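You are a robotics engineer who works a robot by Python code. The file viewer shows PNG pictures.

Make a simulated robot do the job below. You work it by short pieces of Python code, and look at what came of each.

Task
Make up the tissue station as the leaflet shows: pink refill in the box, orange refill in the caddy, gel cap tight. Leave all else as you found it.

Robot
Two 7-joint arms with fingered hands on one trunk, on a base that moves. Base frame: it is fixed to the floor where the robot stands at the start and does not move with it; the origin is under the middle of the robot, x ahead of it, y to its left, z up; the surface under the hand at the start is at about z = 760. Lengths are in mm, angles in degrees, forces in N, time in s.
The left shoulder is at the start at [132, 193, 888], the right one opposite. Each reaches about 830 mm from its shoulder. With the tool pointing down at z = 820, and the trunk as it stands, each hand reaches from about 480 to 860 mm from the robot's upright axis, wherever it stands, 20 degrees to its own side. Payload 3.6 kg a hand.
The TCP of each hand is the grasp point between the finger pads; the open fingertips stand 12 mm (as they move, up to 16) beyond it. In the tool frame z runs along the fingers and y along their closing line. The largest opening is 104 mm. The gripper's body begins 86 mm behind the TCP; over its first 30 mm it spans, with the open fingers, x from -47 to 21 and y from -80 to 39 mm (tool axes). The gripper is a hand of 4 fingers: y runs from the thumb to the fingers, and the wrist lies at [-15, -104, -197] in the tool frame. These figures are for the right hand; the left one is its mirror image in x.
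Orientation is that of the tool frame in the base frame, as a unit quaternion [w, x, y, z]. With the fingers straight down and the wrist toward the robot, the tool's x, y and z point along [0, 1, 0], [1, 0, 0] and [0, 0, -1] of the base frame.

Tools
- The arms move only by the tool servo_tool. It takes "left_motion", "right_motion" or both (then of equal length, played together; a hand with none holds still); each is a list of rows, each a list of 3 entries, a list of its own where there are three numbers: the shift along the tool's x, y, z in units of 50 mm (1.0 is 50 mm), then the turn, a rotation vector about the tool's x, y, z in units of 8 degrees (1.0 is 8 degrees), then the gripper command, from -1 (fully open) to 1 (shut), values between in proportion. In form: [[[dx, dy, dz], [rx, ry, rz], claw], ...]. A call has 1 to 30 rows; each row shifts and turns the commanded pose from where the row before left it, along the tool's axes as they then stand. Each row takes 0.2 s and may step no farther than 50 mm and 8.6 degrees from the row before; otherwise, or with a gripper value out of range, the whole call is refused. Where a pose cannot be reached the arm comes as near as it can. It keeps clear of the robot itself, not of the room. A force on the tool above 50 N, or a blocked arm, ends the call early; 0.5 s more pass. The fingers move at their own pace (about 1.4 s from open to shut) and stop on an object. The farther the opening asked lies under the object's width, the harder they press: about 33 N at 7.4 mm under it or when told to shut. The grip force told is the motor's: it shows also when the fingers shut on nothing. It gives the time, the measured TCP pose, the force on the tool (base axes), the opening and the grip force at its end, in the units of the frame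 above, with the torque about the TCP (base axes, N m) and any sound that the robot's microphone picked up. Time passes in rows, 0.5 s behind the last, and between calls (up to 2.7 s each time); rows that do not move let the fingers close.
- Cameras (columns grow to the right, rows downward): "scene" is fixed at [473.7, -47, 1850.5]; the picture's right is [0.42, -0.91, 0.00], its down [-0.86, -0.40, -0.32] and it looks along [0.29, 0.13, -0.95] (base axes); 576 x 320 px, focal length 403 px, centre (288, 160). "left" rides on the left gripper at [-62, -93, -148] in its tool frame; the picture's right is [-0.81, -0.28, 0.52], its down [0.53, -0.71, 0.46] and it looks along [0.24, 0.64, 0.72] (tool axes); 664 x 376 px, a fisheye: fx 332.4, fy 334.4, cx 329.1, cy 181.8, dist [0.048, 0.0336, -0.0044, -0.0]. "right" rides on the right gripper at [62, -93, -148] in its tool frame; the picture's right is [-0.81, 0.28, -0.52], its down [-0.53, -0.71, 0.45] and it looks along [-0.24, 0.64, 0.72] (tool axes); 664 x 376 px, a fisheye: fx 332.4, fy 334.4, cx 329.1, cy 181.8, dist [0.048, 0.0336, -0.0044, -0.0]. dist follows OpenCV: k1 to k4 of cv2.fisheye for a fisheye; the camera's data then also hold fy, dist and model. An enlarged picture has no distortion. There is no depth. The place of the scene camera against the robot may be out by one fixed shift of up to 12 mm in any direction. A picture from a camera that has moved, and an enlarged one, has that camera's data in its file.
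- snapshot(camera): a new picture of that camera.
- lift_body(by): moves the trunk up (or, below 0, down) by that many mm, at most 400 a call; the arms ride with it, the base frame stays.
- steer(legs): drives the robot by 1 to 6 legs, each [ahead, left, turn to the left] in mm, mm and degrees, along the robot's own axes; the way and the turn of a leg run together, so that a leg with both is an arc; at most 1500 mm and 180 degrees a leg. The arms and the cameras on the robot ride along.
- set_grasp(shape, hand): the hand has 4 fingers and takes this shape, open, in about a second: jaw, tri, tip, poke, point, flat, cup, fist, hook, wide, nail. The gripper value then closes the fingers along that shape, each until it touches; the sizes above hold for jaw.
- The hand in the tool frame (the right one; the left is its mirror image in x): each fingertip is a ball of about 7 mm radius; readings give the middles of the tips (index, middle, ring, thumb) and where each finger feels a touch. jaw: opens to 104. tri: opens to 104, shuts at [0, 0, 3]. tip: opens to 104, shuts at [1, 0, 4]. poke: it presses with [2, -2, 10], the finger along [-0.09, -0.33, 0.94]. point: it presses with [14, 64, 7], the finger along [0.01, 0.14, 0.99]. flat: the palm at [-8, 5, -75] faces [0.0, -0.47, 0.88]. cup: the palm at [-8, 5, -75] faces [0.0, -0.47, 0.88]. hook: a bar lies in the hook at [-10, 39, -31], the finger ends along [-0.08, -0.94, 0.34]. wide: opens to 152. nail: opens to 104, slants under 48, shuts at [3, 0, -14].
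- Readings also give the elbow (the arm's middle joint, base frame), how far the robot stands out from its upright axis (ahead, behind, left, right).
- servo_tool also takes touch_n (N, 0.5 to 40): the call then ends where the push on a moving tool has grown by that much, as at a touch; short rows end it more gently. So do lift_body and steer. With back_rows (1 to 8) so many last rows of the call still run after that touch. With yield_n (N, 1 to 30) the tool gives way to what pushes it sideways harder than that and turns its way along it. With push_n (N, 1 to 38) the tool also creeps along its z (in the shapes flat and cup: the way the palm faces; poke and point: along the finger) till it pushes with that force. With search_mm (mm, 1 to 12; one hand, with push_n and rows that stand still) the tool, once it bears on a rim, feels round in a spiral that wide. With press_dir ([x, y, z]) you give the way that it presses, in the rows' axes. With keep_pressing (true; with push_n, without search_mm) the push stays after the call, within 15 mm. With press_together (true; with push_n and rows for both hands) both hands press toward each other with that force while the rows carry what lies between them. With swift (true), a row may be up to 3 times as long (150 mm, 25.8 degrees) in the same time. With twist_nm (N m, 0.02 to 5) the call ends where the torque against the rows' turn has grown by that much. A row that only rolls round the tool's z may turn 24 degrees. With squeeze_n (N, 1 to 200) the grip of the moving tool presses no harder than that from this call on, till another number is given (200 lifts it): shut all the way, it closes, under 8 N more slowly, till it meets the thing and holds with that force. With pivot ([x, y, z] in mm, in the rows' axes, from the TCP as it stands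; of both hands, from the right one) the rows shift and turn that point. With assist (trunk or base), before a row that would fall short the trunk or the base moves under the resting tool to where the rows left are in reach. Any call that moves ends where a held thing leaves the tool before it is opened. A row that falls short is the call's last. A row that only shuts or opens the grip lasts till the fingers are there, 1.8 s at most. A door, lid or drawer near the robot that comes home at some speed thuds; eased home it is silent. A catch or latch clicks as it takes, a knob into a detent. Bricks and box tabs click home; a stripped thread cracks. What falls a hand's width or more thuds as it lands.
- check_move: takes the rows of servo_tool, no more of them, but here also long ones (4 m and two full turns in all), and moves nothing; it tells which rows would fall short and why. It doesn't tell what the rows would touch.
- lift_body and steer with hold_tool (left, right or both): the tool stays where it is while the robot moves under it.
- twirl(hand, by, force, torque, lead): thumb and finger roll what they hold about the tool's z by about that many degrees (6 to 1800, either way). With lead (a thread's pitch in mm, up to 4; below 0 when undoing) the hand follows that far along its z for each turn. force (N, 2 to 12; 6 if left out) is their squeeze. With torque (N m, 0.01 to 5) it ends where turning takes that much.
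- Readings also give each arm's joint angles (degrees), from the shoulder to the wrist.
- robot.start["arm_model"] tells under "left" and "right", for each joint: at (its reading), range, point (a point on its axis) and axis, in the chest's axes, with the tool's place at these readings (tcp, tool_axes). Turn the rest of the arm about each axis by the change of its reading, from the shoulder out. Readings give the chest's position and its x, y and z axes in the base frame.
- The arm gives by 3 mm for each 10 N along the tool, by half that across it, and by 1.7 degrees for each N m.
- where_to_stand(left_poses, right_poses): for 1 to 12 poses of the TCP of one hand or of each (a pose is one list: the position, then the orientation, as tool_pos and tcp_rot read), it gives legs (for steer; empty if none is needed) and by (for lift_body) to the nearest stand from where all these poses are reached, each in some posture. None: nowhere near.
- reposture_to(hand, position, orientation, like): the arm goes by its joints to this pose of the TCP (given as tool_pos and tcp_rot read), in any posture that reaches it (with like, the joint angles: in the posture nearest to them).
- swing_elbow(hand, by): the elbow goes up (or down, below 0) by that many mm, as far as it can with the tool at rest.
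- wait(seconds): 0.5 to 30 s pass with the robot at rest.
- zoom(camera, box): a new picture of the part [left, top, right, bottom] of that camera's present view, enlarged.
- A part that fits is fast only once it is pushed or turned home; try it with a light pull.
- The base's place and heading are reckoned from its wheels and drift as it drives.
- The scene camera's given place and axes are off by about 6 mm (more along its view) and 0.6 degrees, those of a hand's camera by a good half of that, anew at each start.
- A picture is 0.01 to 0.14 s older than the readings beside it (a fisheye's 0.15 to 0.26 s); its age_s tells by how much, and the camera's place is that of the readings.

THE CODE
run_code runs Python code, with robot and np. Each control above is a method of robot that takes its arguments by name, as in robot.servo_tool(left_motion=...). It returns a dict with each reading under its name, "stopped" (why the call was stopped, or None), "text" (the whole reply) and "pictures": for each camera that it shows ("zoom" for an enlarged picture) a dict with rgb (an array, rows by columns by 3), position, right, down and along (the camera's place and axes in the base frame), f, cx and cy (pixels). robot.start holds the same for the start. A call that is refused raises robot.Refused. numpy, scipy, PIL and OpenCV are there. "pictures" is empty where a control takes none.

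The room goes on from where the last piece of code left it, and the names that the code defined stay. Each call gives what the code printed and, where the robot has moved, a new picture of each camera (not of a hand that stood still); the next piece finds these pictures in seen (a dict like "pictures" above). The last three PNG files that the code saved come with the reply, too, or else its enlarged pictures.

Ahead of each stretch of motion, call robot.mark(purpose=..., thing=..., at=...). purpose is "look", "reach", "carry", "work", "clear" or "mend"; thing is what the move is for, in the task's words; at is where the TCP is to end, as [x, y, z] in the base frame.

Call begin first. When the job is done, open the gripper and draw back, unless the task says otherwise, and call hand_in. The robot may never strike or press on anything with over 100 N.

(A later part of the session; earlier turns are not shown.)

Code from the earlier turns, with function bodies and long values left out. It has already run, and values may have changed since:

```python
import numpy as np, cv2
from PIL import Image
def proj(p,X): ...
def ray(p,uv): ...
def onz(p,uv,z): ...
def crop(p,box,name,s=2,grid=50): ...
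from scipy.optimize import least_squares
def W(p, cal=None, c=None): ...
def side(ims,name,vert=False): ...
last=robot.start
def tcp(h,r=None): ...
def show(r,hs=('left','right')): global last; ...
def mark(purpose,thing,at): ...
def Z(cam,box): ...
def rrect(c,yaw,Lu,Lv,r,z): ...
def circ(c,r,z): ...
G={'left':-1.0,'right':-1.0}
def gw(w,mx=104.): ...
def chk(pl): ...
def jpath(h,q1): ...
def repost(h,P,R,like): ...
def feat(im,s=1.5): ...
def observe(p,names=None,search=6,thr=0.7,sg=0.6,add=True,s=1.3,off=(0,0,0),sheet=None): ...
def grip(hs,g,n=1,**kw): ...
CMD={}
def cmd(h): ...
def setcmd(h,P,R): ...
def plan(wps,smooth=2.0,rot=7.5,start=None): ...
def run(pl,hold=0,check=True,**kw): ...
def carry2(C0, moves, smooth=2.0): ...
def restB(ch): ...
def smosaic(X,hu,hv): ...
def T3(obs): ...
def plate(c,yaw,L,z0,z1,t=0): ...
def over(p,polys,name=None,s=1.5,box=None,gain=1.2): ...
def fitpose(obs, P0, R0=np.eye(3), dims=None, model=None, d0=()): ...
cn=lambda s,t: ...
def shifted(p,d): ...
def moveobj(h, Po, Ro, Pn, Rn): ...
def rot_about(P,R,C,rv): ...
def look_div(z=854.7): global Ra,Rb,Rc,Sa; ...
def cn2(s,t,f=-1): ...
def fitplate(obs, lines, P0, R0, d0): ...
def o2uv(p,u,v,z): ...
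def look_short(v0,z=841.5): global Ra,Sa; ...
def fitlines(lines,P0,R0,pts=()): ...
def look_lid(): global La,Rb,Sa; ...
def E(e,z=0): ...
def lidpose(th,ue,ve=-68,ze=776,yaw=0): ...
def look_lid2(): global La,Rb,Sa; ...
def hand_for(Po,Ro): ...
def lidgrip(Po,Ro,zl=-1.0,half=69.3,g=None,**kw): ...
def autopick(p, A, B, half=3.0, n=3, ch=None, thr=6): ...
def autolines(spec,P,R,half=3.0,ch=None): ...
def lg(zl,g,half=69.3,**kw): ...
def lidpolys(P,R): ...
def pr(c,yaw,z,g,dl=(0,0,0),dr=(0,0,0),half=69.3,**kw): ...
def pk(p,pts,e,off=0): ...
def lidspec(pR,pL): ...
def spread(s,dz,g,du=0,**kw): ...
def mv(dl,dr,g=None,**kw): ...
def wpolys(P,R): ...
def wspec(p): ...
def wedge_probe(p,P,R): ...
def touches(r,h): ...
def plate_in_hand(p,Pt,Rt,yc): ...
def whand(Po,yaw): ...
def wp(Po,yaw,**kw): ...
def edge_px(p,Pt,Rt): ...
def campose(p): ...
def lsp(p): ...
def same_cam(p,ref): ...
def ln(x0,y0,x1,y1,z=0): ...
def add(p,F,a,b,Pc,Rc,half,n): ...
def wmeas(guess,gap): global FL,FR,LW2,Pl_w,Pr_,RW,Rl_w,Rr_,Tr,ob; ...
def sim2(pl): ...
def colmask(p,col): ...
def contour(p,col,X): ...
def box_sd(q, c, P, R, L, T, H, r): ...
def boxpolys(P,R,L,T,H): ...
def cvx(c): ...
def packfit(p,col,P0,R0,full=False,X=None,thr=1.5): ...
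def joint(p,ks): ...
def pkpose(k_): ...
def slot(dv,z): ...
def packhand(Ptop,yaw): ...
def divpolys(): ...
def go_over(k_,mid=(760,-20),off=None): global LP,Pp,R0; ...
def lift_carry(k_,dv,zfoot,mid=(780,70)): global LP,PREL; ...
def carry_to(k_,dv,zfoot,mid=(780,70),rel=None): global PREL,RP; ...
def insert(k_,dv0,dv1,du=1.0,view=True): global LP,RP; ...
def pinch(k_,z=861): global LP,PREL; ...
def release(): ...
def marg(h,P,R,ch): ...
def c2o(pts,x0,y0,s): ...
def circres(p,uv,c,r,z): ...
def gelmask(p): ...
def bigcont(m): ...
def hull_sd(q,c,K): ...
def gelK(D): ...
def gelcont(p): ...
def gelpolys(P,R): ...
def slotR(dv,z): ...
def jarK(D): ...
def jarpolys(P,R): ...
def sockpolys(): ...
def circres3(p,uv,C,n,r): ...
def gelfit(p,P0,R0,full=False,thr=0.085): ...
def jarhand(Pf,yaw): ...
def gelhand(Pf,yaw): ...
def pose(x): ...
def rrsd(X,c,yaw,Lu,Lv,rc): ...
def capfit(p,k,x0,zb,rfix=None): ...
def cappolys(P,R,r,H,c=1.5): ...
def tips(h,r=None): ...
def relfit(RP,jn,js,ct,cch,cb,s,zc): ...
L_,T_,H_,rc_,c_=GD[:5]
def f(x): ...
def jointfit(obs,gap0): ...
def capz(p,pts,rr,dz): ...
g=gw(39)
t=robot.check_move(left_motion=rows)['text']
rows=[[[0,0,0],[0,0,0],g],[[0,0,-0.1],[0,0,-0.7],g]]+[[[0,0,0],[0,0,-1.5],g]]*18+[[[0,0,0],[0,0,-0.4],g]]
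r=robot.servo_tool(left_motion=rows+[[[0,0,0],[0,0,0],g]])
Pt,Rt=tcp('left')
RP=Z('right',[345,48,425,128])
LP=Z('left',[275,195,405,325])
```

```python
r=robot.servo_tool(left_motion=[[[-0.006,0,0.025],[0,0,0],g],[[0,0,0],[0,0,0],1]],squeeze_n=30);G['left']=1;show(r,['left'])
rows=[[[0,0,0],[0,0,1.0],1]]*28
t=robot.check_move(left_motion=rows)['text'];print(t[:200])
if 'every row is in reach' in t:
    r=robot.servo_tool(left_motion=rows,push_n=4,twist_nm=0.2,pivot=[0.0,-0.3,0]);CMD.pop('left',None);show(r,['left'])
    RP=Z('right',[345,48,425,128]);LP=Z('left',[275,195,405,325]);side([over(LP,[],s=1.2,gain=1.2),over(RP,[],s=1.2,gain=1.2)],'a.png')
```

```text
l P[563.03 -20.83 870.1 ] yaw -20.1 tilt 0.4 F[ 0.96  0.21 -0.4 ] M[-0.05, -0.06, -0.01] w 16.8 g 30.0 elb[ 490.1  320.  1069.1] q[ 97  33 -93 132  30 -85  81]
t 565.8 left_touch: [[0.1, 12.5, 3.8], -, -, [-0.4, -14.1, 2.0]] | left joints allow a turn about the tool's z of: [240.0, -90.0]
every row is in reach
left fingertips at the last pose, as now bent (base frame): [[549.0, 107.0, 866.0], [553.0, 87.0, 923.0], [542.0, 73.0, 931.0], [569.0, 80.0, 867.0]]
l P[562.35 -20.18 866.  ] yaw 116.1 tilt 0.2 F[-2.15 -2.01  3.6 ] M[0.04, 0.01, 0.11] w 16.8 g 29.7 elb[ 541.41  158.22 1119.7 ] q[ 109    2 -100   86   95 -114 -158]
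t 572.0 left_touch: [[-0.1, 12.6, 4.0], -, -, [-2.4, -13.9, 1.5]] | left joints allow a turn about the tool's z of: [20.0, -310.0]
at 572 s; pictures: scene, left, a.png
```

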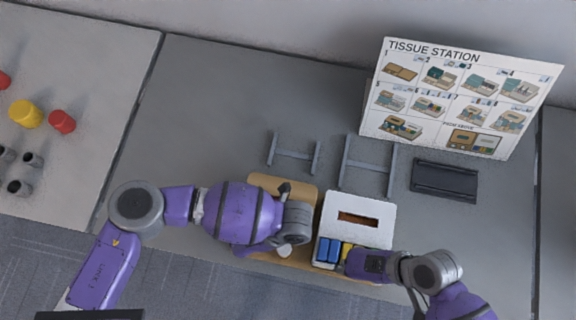

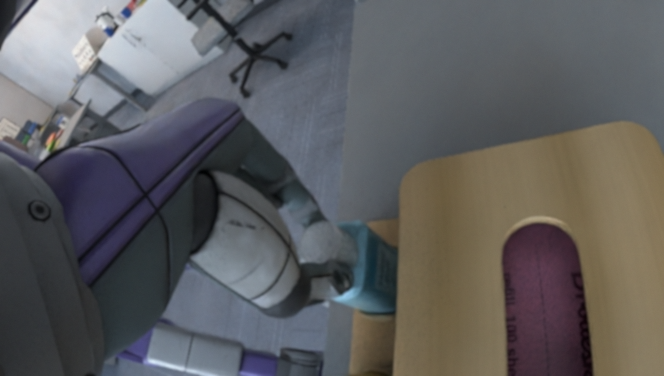

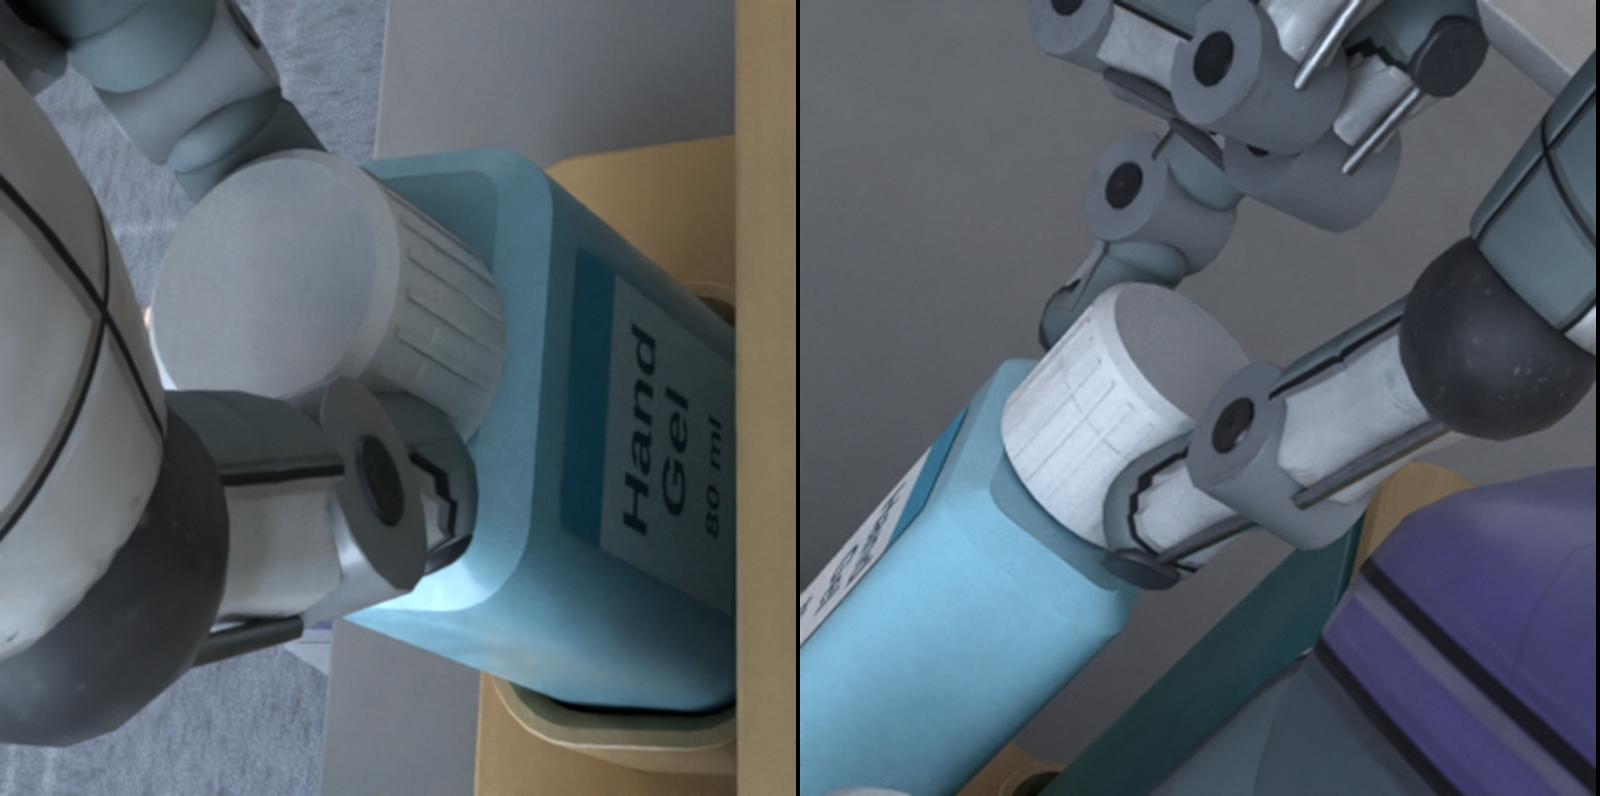

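```python
print('now top',capz(RP,c2o([(314,318),(341,378),(381,413),(361,287),(411,317),(441,350)],0,0,1.2),12.05,21.5))
rows=[[[0,0,0],[0,0,0.5],1]]*4+[[[0,0,0],[0,0,0],1]]*2
t=robot.check_move(left_motion=rows)['text'];print(t[:200])
if 'every row is in reach' in t:
    r=robot.servo_tool(left_motion=rows,twist_nm=0.22);CMD.pop('left',None);show(r,['left'])
    RP=Z('right',[345,48,425,128]);LP=Z('left',[275,195,405,325]);side([over(LP,[],s=1.2,gain=1.2),over(RP,[],s=1.2,gain=1.2)],'a.png')
```

```text
now top (array([ 1.09, -0.1 ]), np.float64(0.13))
every row is in reach
left fingertips at the last pose, as now bent (base frame): [[551.0, 110.0, 861.0], [550.0, 91.0, 924.0], [535.0, 82.0, 931.0], [566.0, 79.0, 862.0]]
l P[561.93 -20.19 865.9 ] yaw 100.1 tilt 0.1 F[-2.36 -0.54  3.1 ] M[0.03, 0.04, 0.21] w 16.8 g 29.8 elb[ 545.61  147.86 1156.5 ] q[ 116    0 -108   91   95 -108 -168]
t 573.4 left_mean force: [-2.58, -1.67, 3.46] | left_touch: [[-1.0, 13.0, 3.4], -, -, [-4.4, -12.7, 1.7]] | right_mean force: [0.12, 0.28, 0.27] | left joints allow a turn about the tool's z of: [0.0, -330.0]
at 573 s; pictures: scene, left, a.png
```

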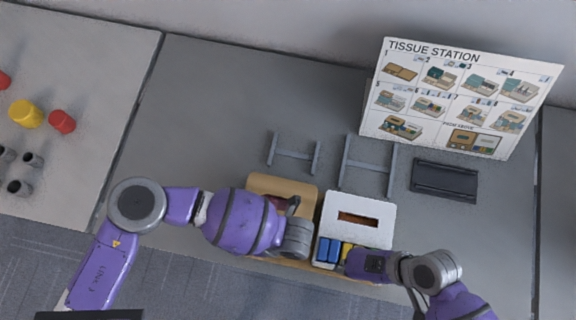

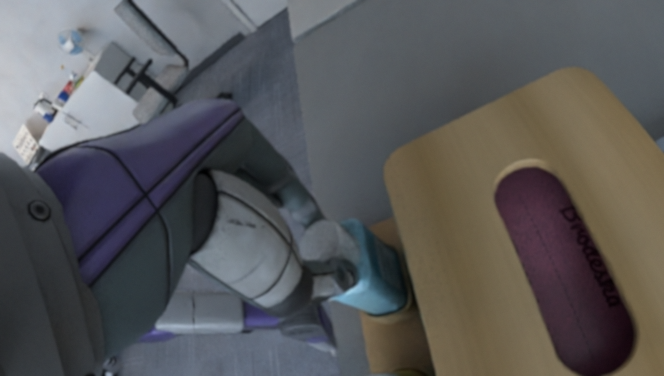

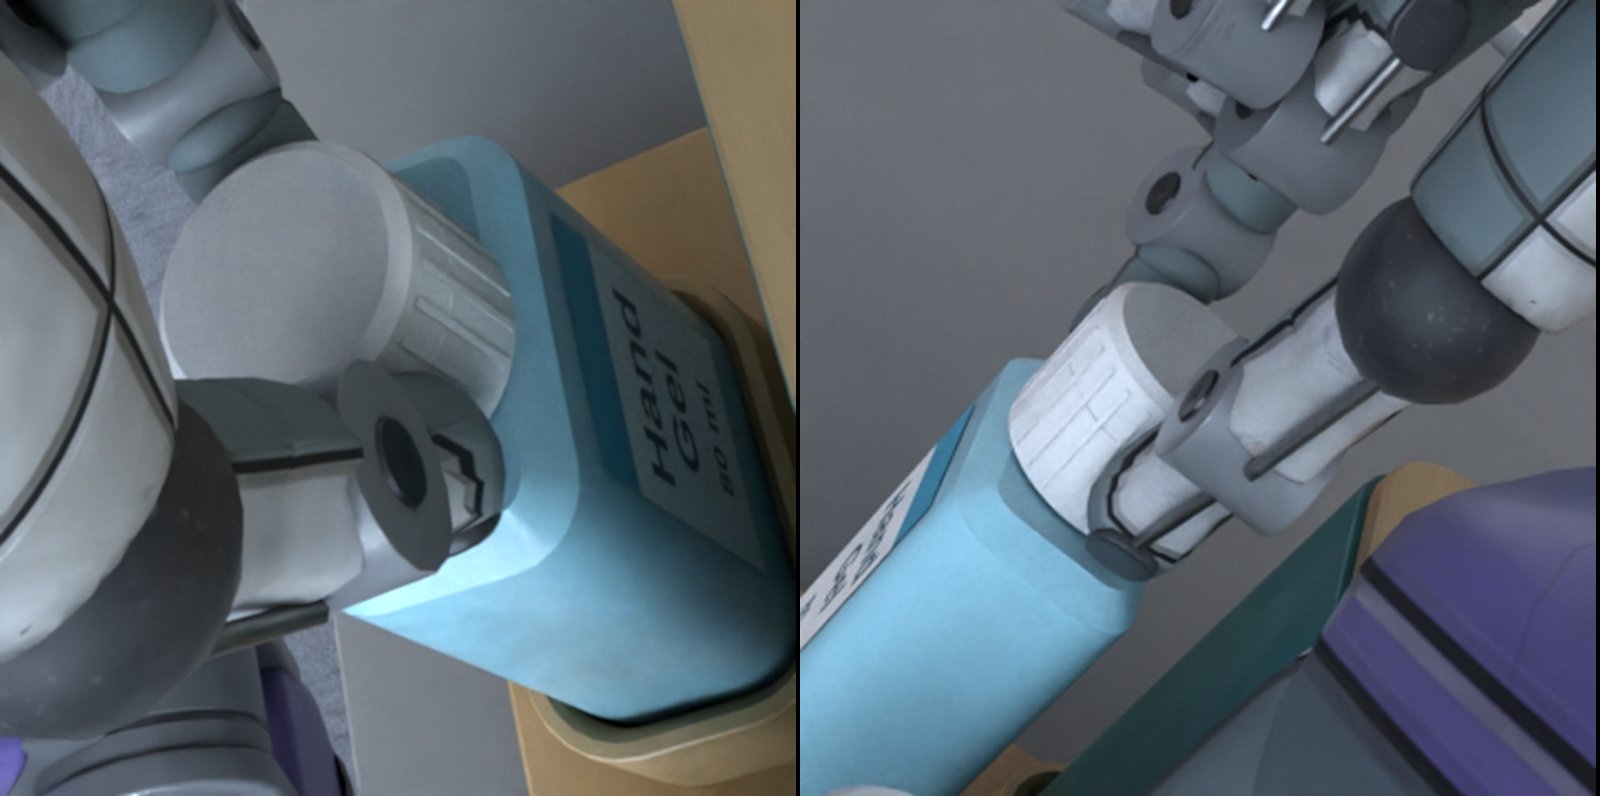

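```python
RP0=RP
rows=[[[0,0,0],[0,0,0],g],[[0,0,-0.09],[0,0,-0.7],g]]+[[[0,0,0],[0,0,-1.5],g]]*8+[[[0,0,0],[0,0,-0.6],g]]
mark('work','gel cap',tcp('left')[0]+[0,0,3])
r=robot.servo_tool(left_motion=rows+[[[0,0,0],[0,0,0],g]]);G['left']=g;CMD.pop('left',None);show(r,['left'])
Pt,Rt=tcp('left');print('axis in tool',Rt.T@(np.array([564.2,-21.0,870])-Pt))
RP1=Z('right',[345,48,425,128]);LP=Z('left',[275,195,405,325]);side([over(LP,tips('left'),s=1.2,gain=1.2),over(RP1,[],s=1.2,gain=1.2)],'a.png')
```

```text
l P[563.1 -19.  869.1] yaw -153.6 tilt 0.2 F[ 0.31  0.04 -0.2 ] M[0.03, 0.01, 0.0] w 38.9 g 0.0 elb[ 529.87  262.8  1133.1 ] q[ 112   22 -100   89  122  -78  -94]
t 577.1 left joints allow a turn about the tool's z of: [110.0, -70.0]
axis in tool [ 2.28 -0.1  -0.9 ]
at 577 s; pictures: scene, left, a.png
```

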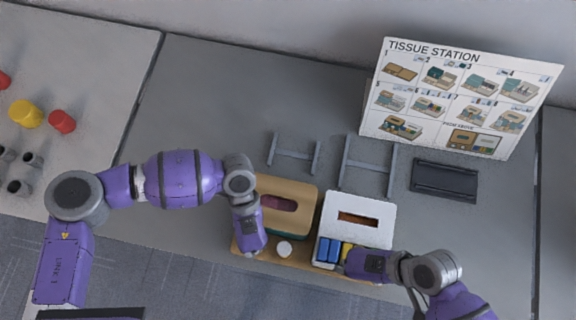

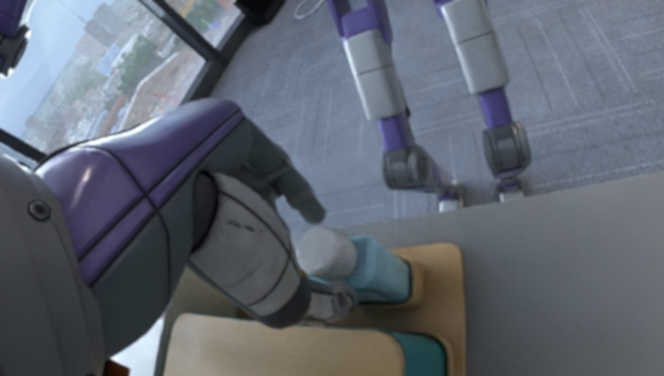

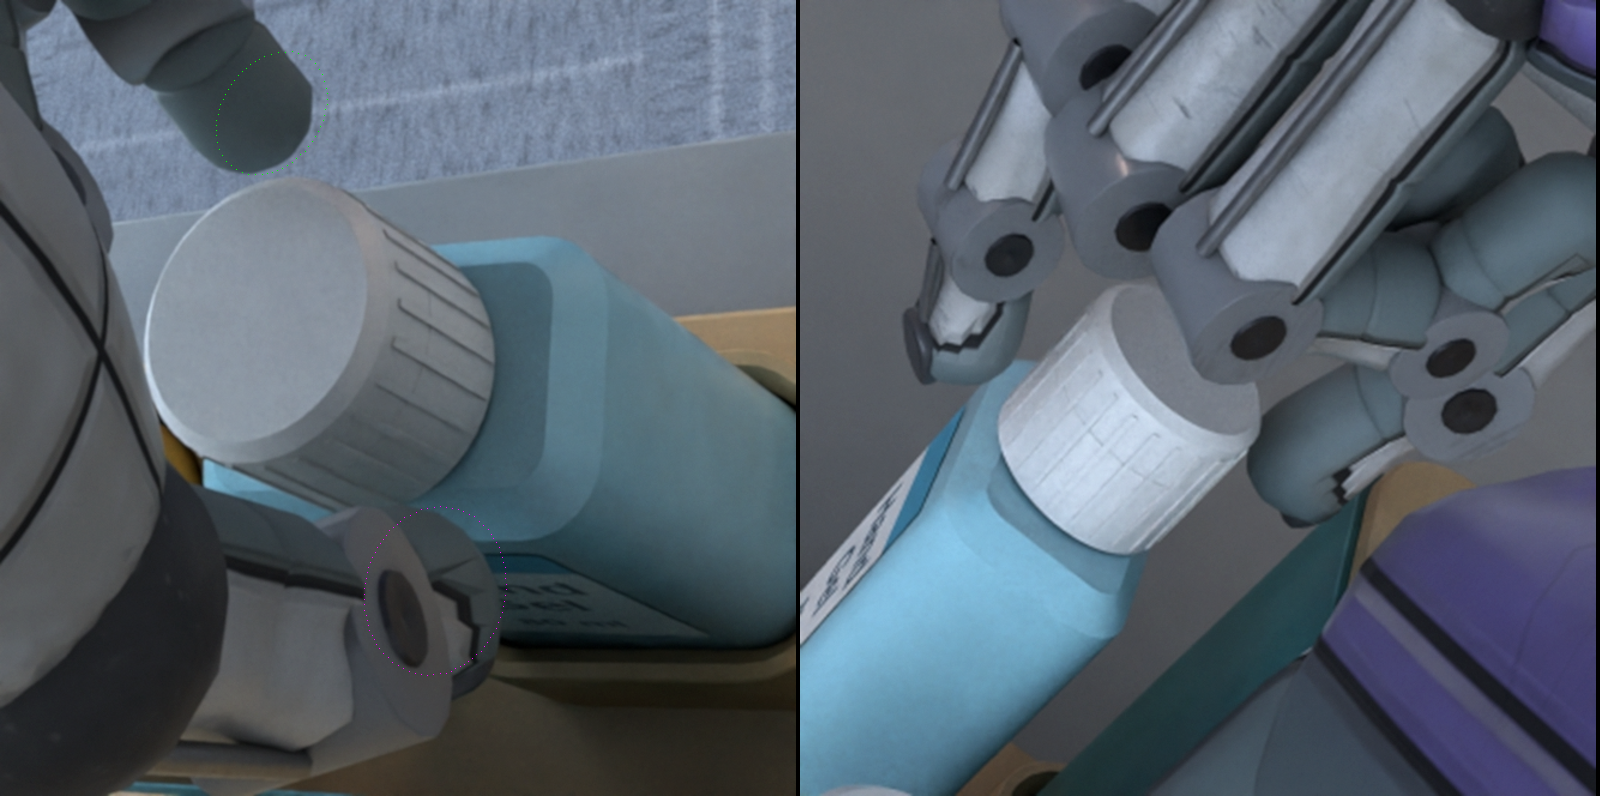

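```python
r=robot.servo_tool(left_motion=[[[0.018,-0.016,0.0],[0,0,0],g],[[0,0,0],[0,0,0],1]],squeeze_n=200);G['left']=1;show(r,['left'])
LPa=Z('left',[275,195,405,325])
r=robot.servo_tool(left_motion=[[[0,0,0],[0,0,0.45],1]]*10+[[[0,0,0],[0,0,0],1]]*2,push_n=4,twist_nm=0.36);CMD.pop('left',None);show(r,['left']);print(r['left_fingertips'])
RP=Z('right',[345,48,425,128]);LP=Z('left',[275,195,405,325]);side([over(LPa,[],s=1.2,gain=1.2),over(LP,[],s=1.2,gain=1.2)],'a.png');side([over(RP1,[],s=1.2,gain=1.2),over(RP,[],s=1.2,gain=1.2)],'b.png')
```

```text
l P[564.01 -18.07 870.2 ] yaw -153.6 tilt 0.2 F[-1.14 -1.09  0.1 ] M[-0.01, 0.0, 0.03] w 18.0 g 32.8 elb[ 530.14  261.11 1128.3 ] q[ 112   21 -100   88  122  -78  -94]
t 578.8 left_touch: [[0.0, 13.7, 3.0], -, -, [-0.5, -13.7, 1.5]] | left joints allow a turn about the tool's z of: [110.0, -70.0]
STOPPED stopped in row 12 (left hand): the torque grew by the amount asked; the commanded pose is now the measured one
l P[567.84 -16.81 866.9 ] yaw 171.4 tilt 0.2 F[ 5.71  0.97 -2.5 ] M[-0.0, 0.09, 0.04] w 13.6 g 33.2 elb[ 540.36  204.68 1127.  ] q[ 111   11  -99   79  117  -97 -120]
t 582.3 left_mean force: [0.09, -1.55, 5.03] | left_touch: [-, -, -, [7.1, 3.6, -10.0]] | right_mean force: [-0.13, -0.53, 0.14] | left joints allow a turn about the tool's z of: [70.0, -260.0] | stopped in row 12 (left hand): the torque grew by the amount asked; the commanded pose is now the measured one
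[[-7.6, -20.0, -15.4], [8.9, -1.9, -59.1], [24.8, -4.3, -66.3], [5.5, 2.4, -5.5]]
at 583 s; pictures: scene, left, a.png, b.png
```

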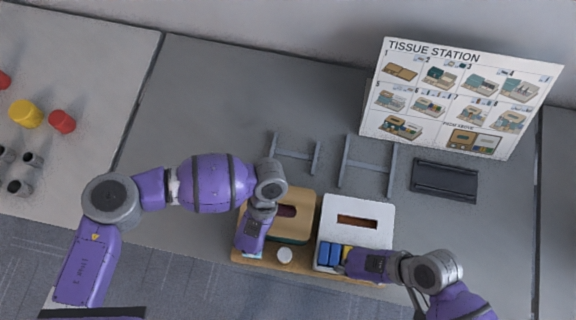

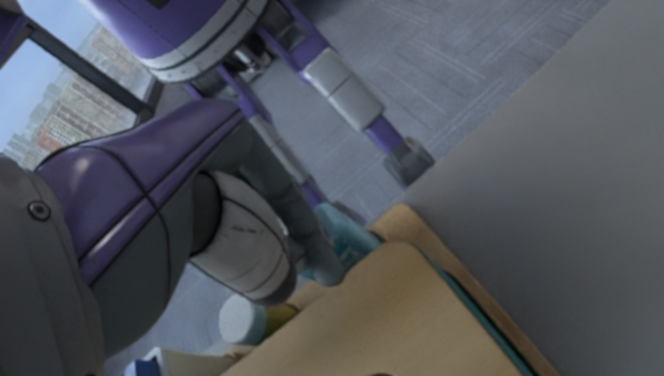

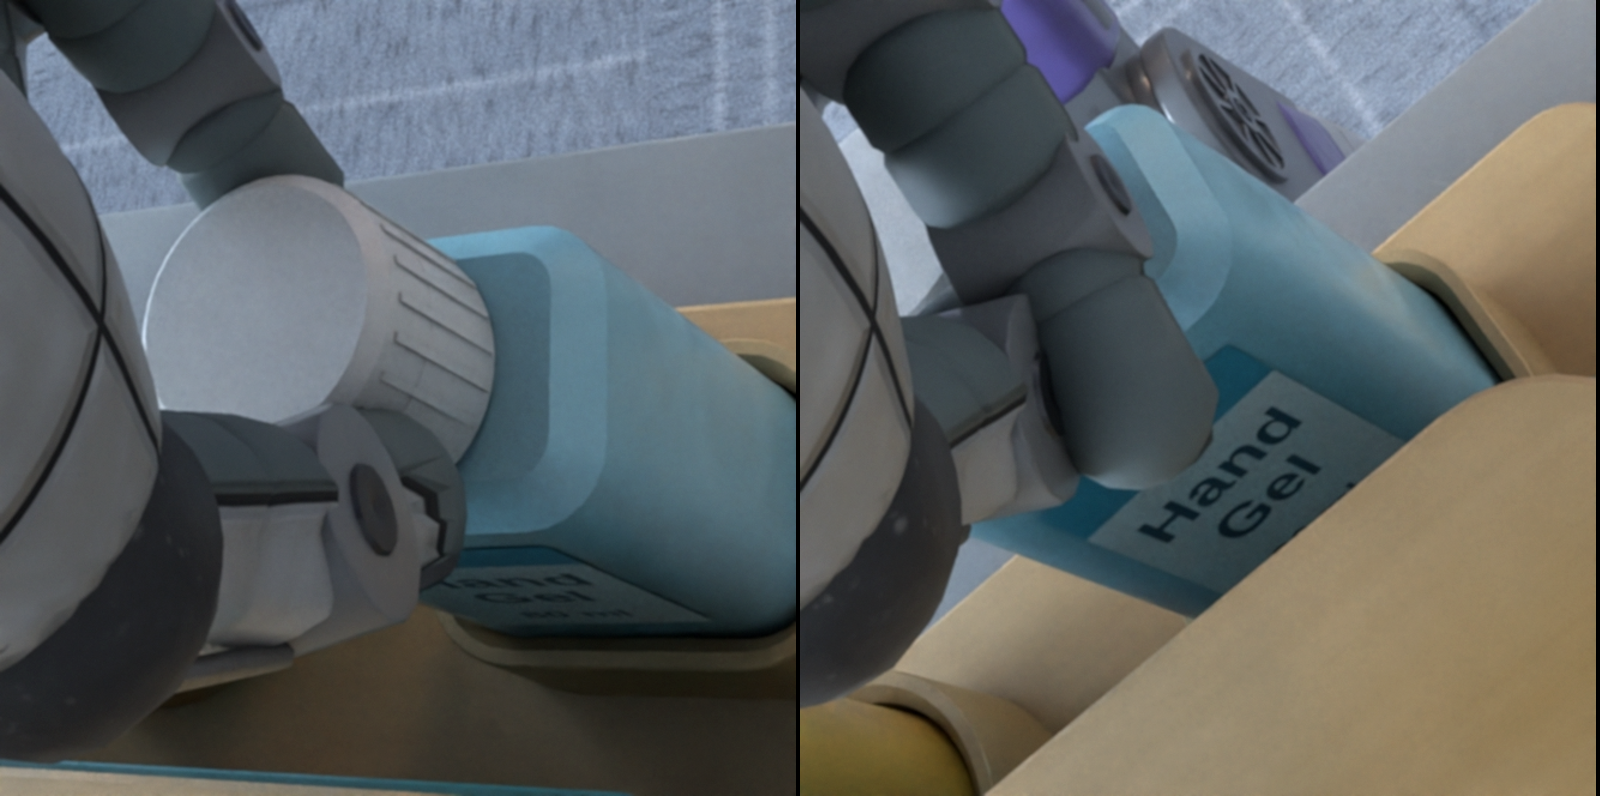

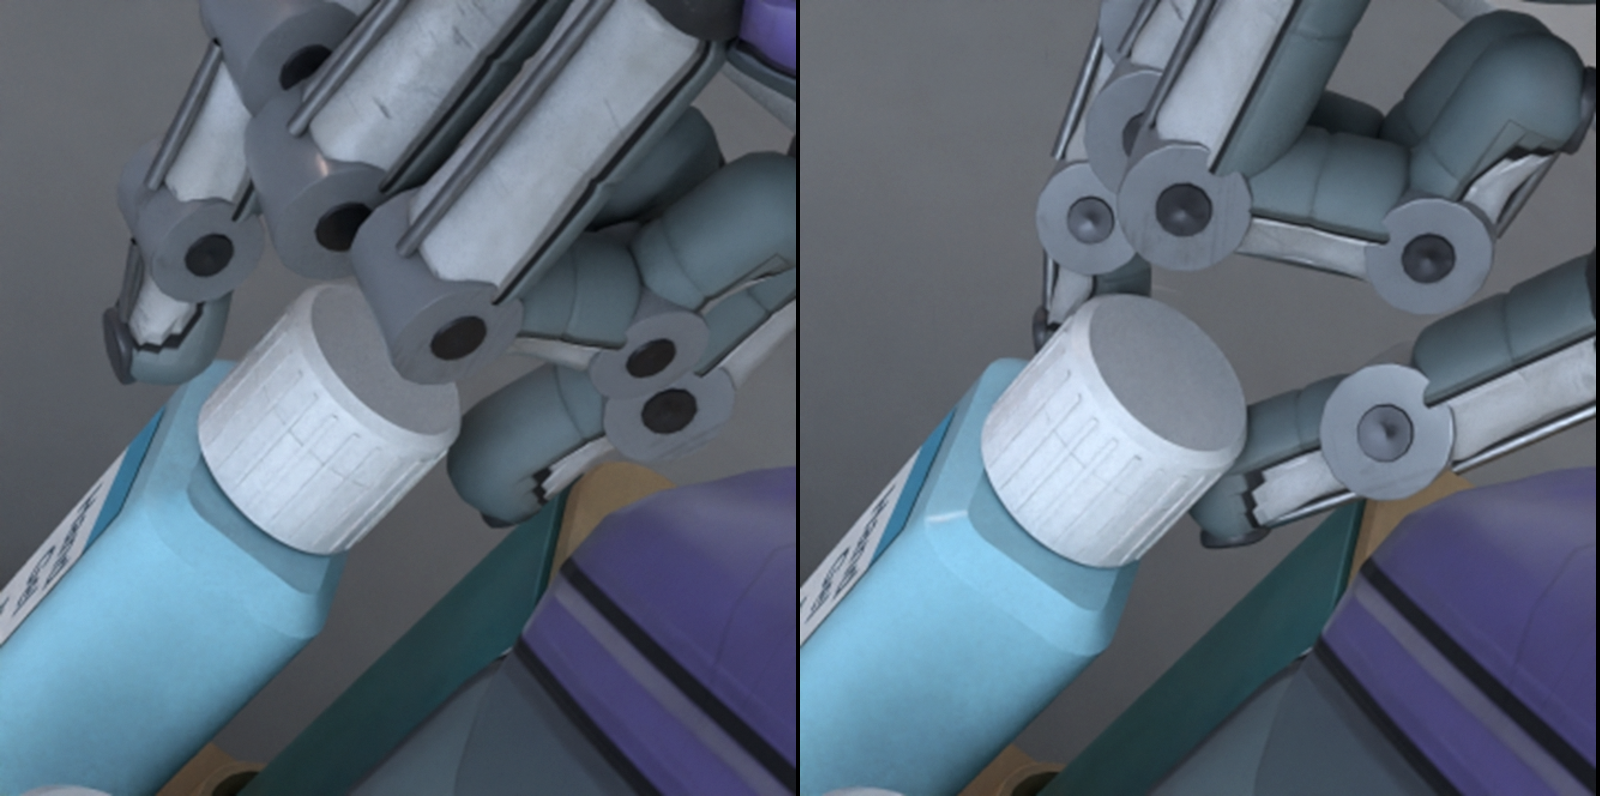

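```python
ST2=Z('scene',[215,160,415,300]);over(ST2,[rrect([668.9,-65.5],0.5,129.4,179.3,16,863.5),circ([565.7,-103.5],18.2,846)],'a.png',s=2,gain=1.2)
RPw=Z('right',[290,20,450,200]);over(RPw,tips('left'),'b.png',s=1.6,gain=1.2)
print(np.array(last['left_fingertips'])@tcp('left')[1].T+tcp('left')[0])
```

```text
[[588.71 -12.23 882.33]
 [568.26 -25.7  926.03]
 [568.25 -41.76 933.28]
 [564.63 -21.88 872.41]]
at 585 s; pictures: a.png, b.png
```

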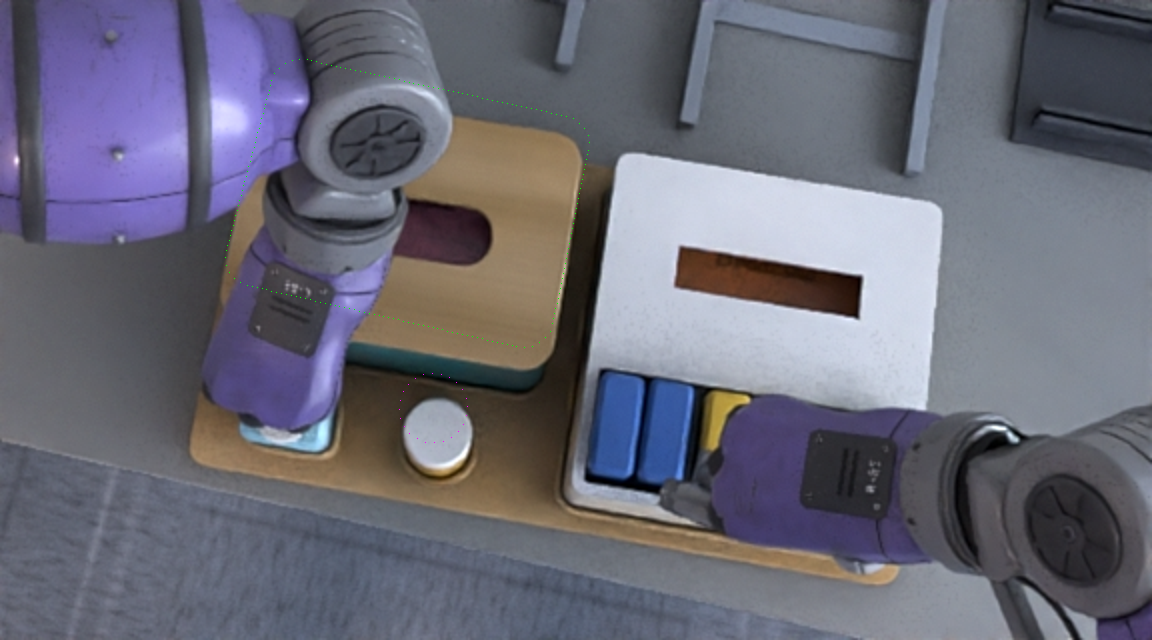

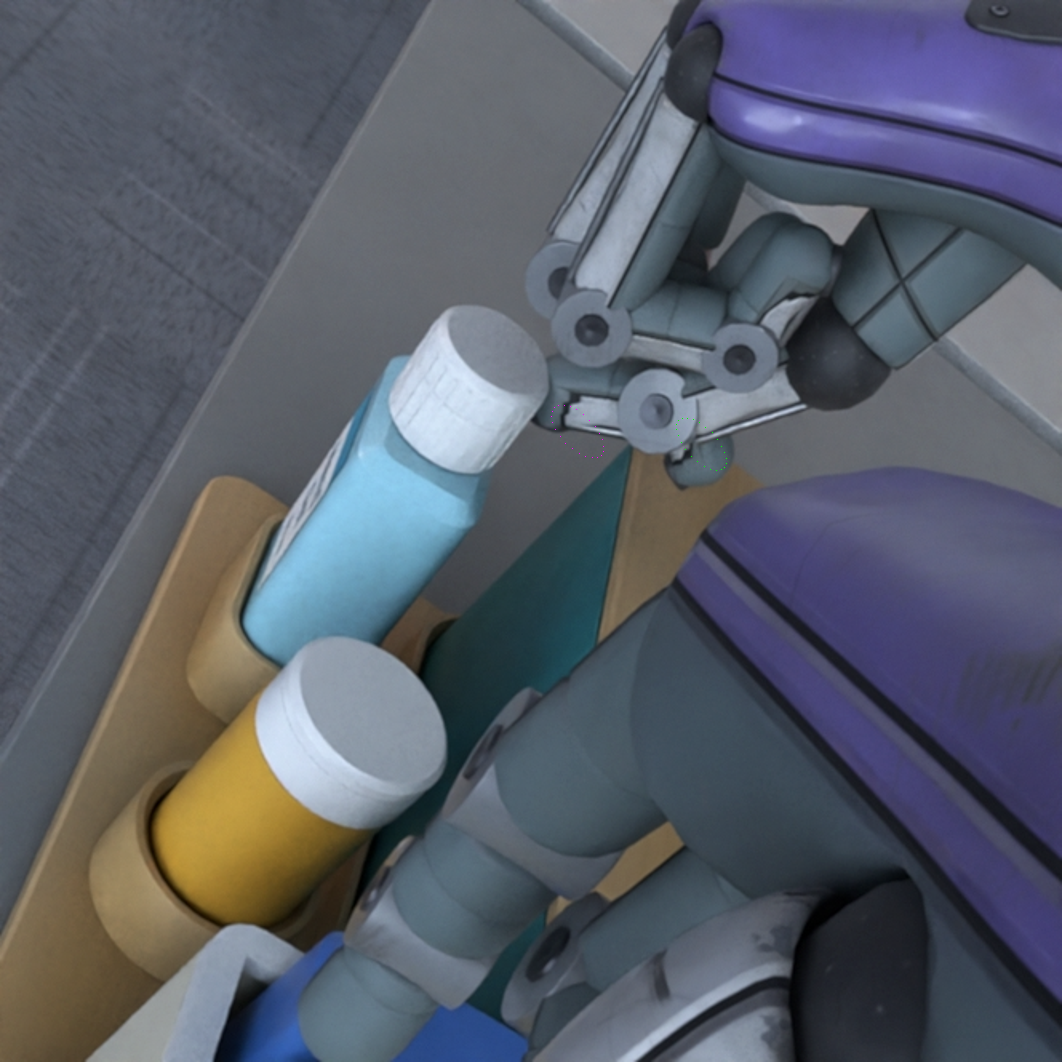

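```python
P,R=cmd('left');mark('mend','gel cap',P+[8,0,36])
r=run(plan([dict(left=(P+[7,0,3],R,1),v=4),dict(left=(P+[8,0,30],R,1),v=10),dict(left=(P+[0,0,38],R,gw(44)),n=5)],smooth=1),hold=3,squeeze_n=10)
print(r['left_fingertips'])
RP2=Z('right',[310,45,390,125]);LP2=Z('left',[280,170,440,330]);side([over(LP2,[],s=1.3,gain=1.3),over(RP2,[],s=1.3,gain=1.2)],'a.png')
```

```text
11 rows: every row is in reach
l P[565.39 -18.76 906.1 ] yaw 171.1 tilt 0.4 F[-0.47  0.2  -0.4 ] M[0.01, -0.0, 0.01] w 43.9 g 0.0 elb[ 543.71  210.02 1144.7 ] q[ 114   12  -96   82  119 -100 -118]
t 588.2 left_mean force: [-0.31, -0.07, -0.1] | right_mean force: [0.55, -0.29, -0.08] | left joints allow a turn about the tool's z of: [70.0, -260.0]
  off l [-2.44 -1.95  1.2 ] [-0.16, 0.03, -0.32]
[[0.0, 29.2, 3.2], [9.1, -4.4, -46.8], [24.5, -6.7, -56.2], [-0.2, -30.3, 3.2]]
at 588 s; pictures: scene, left, a.png
```

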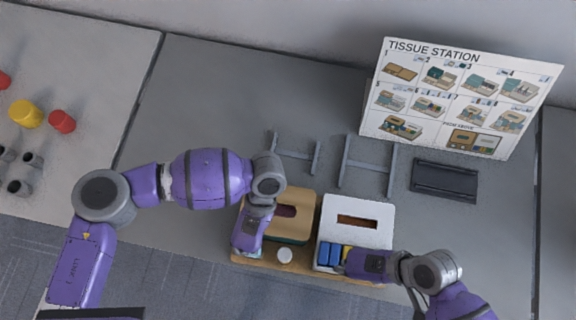

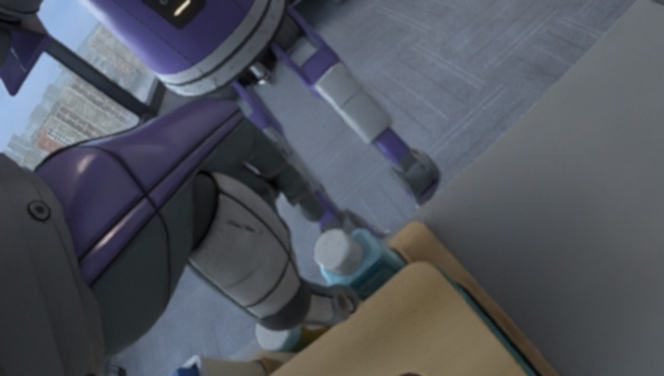

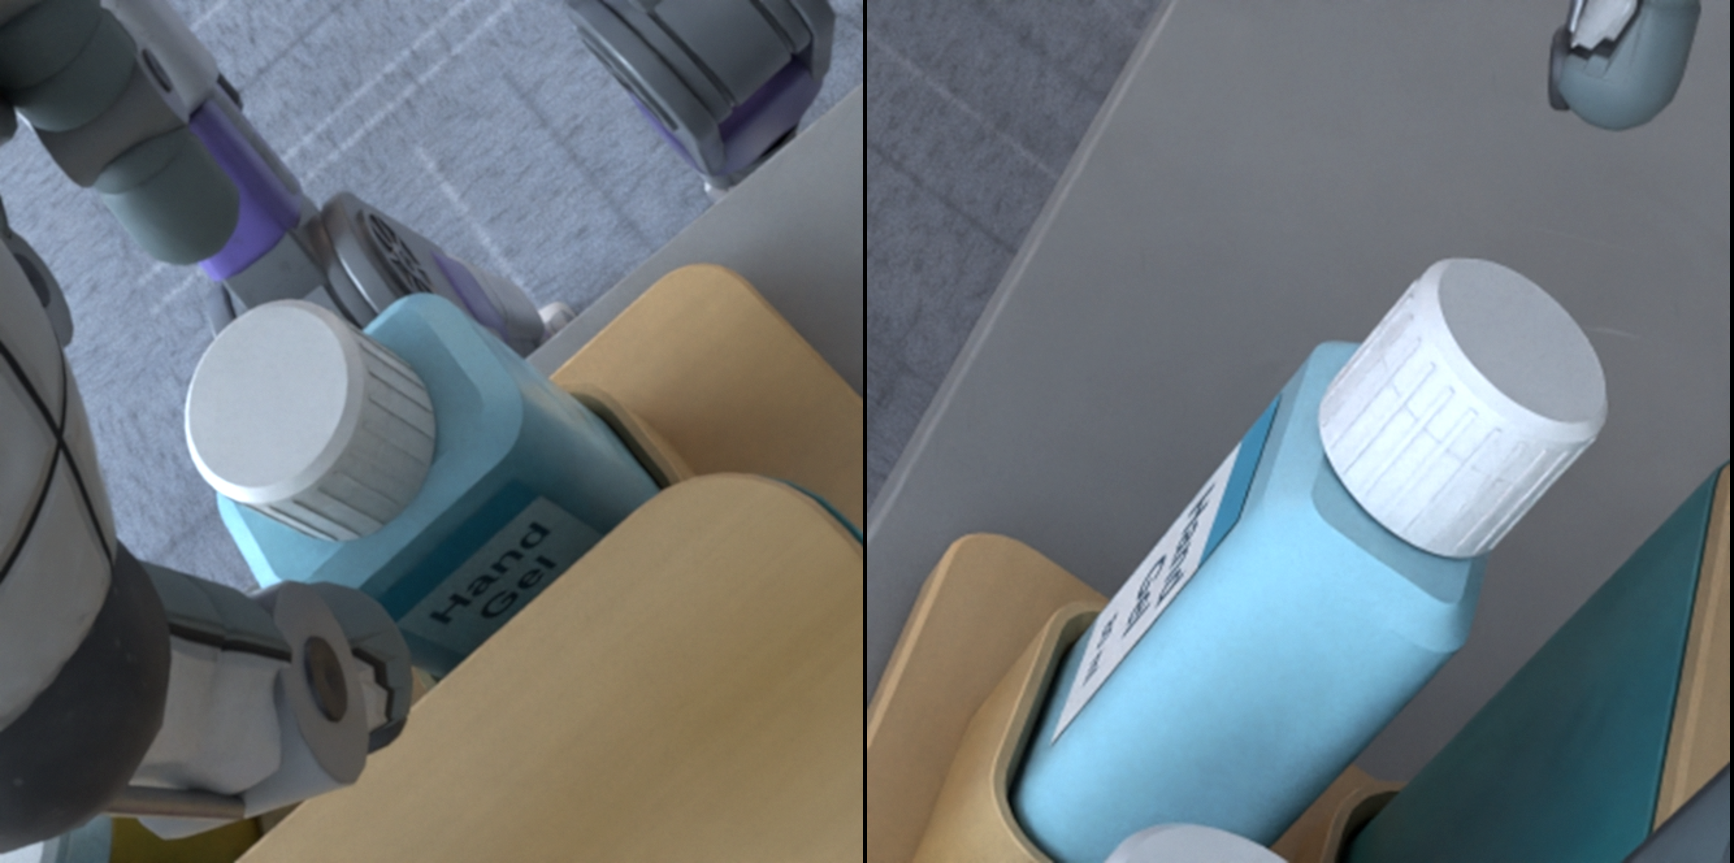

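```python
crop(RP1,[110,210,410,560],'a.png',s=3);crop(RP2,[310,170,610,520],'b.png',s=3)
```

```text
at 588 s; pictures: a.png, b.png
```

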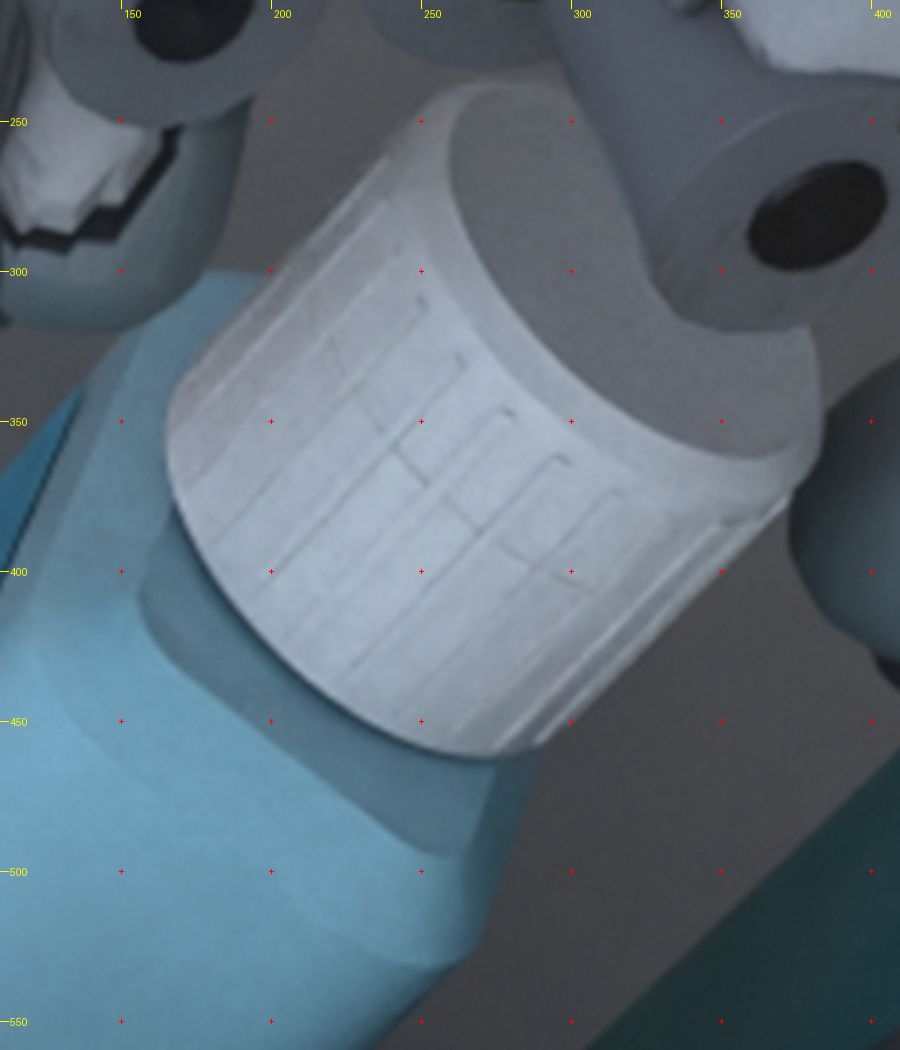

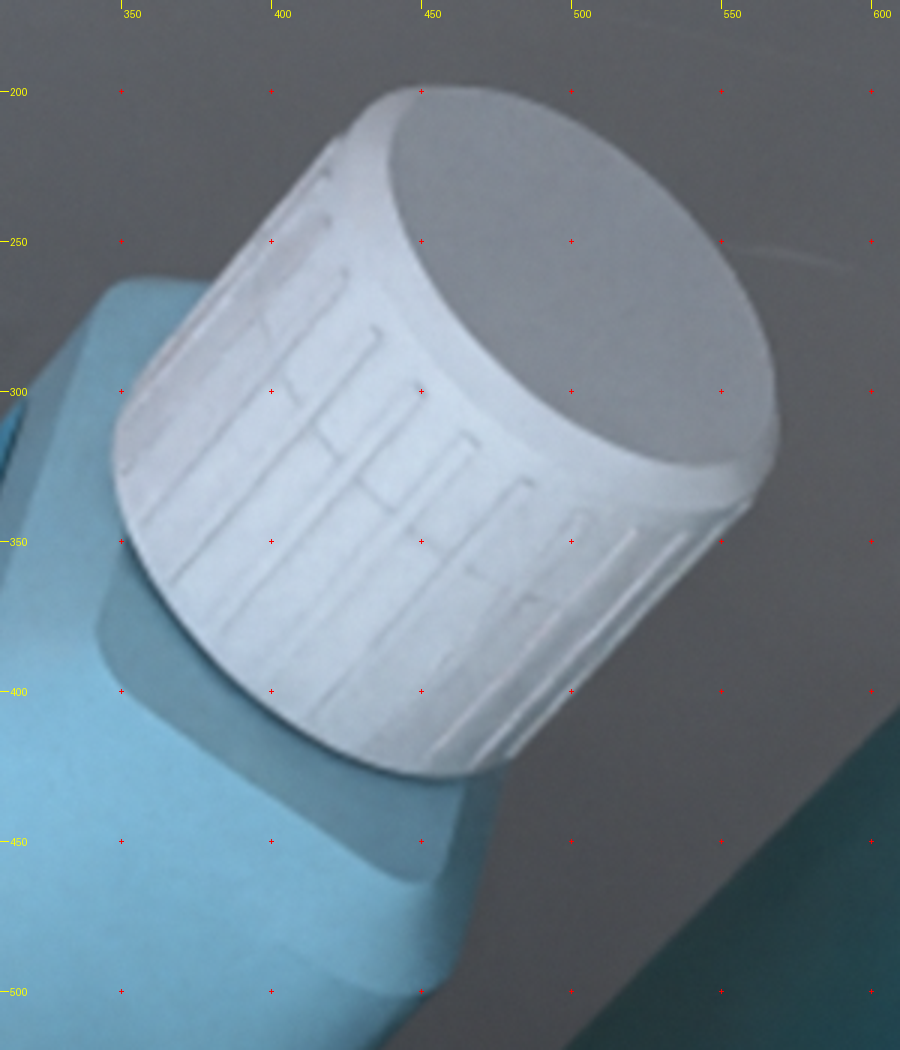

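```python
def ribphase(p,x0,y0,s,top,foot,sh,ribs,N0):
    top,foot,sh,ribs=[c2o(a,x0,y0,s) for a in (top,foot,sh,ribs)];q=W(p)
    def f(x):
        N=np.array([x[0],x[1],854.3]);n=np.array([0,0,1.])
        return np.concatenate([circres3(p,top,N+n*(x[3]+21.5),n,12.05),circres3(p,foot,N+n*x[3],n,13.6),rrsd(np.array([onz(q,a,854.3) for a in sh]),N[:2],x[2],T_-2*c_,L_-2*c_,rc_-c_)])
    r=least_squares(f,[N0[0],N0[1],0.1,1]);x=r.x
    Xs=np.array([onz(q,a,854.3+x[3]+18.0) for a in ribs])-[x[0],x[1],0];th=np.degrees(np.arctan2(Xs[:,1],Xs[:,0]))
    o=np.asarray(q['position']);t2=[]
    for a in ribs:
        d=ray(q,a);oo=o[:2]-x[:2];A=d[:2]@d[:2];B=oo@d[:2];C=oo@oo-13.8**2;t=(-B-np.sqrt(B*B-A*C))/A;Xp=o+t*d;t2.append(np.degrees(np.arctan2(Xp[1]-x[1],Xp[0]-x[0])))
    t2=np.array(t2);print('fit',x,np.abs(r.fun).mean().round(2),'ribs',t2,'vs bottle mod 15',((t2-x[2])%15).round(1));return x
xa=ribphase(RP1,110,210,3,[(448,160),(480,265),(560,365),(660,435),(750,458),(470,100)],[(165,440),(195,545),(270,645),(380,725),(490,755)],[(138,595),(160,655),(250,722),(350,795),(440,857),(470,835),(490,780),(160,535)],[(422,301),(460,357),(509,412),(563,458),(618,492)],[563.5,-20])
xb=ribphase(RP2,310,170,3,[(388,170),(420,275),(500,378),(600,443),(690,465),(410,103)],[(113,455),(140,560),(215,665),(325,745),(440,775)],[(96,635),(120,693),(210,757),(320,828),(415,882),(445,860),(462,795),(115,575)],[(345,272),(377,331),(420,387),(474,439),(528,482),(585,515)],[543,-20])
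```

```text
fit [563.14 -20.36  -0.65   0.86] 0.16 ribs [-131.71 -117.08 -101.87  -87.08  -72.74] vs bottle mod 15 [3.9 3.6 3.8 3.6 2.9]
fit [547.22 -22.92   4.77   0.85] 0.18 ribs [-140.01 -124.9  -110.23  -95.06  -80.69  -65.75] vs bottle mod 15 [5.2 5.3 5.  5.2 4.5 4.5]
at 588 s; pictures: none, as the robot has not moved
```

```python
def unwrap_top(p,C,res=0.06,r=12.0):
    q=W(p);g=np.arange(-r,r+res,res);U,V=np.meshgrid(-g,-g,indexing='ij');Xw=np.stack([C[0]+U,C[1]+V,np.full_like(U,C[2])],-1);uv=proj(q,Xw).astype(np.float32)
    a=cv2.remap(np.asarray(p['rgb']).astype(np.float32).mean(2),uv[...,0],uv[...,1],cv2.INTER_CUBIC);m=(np.hypot(U,V)<11.3).astype(np.float32)
    bl=lambda z,s:cv2.GaussianBlur(z*m,(0,0),s)/(cv2.GaussianBlur(m,(0,0),s)+1e-6)
    return (bl(a,4)-bl(a,30))*m
def topcentre(p,pts,s,z=876.7):
    uv=c2o(pts,0,0,s);r=least_squares(lambda x:circres(p,uv,x,12.05,z),[555,-20]);print(r.x,np.abs(r.fun).mean());return np.r_[r.x,z]
LP3=Z('left',[300,215,380,295])
crop(LP3,[0,0,664,664],'b.png',s=1.5)
Ca=topcentre(LPa,[(150,320),(200,215),(290,182),(350,215),(366,285),(330,385)],1.2)
Cb=topcentre(LP2,[(190,410),(225,330),(285,302),(335,330),(349,385),(310,465),(250,488)],1.3)
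ims=[unwrap_top(LPa,Ca),unwrap_top(LP2,Cb),unwrap_top(LP3,Cb)]
side([Image.fromarray((128+i*70).clip(0,255).astype('uint8')).convert('RGB').resize((560,560)) for i in ims],'a.png')
```

```text
[567.02 -22.95] 0.12377297334654476
[548.26 -26.48] 0.11690350140689278
at 588 s; pictures: b.png, a.png
```

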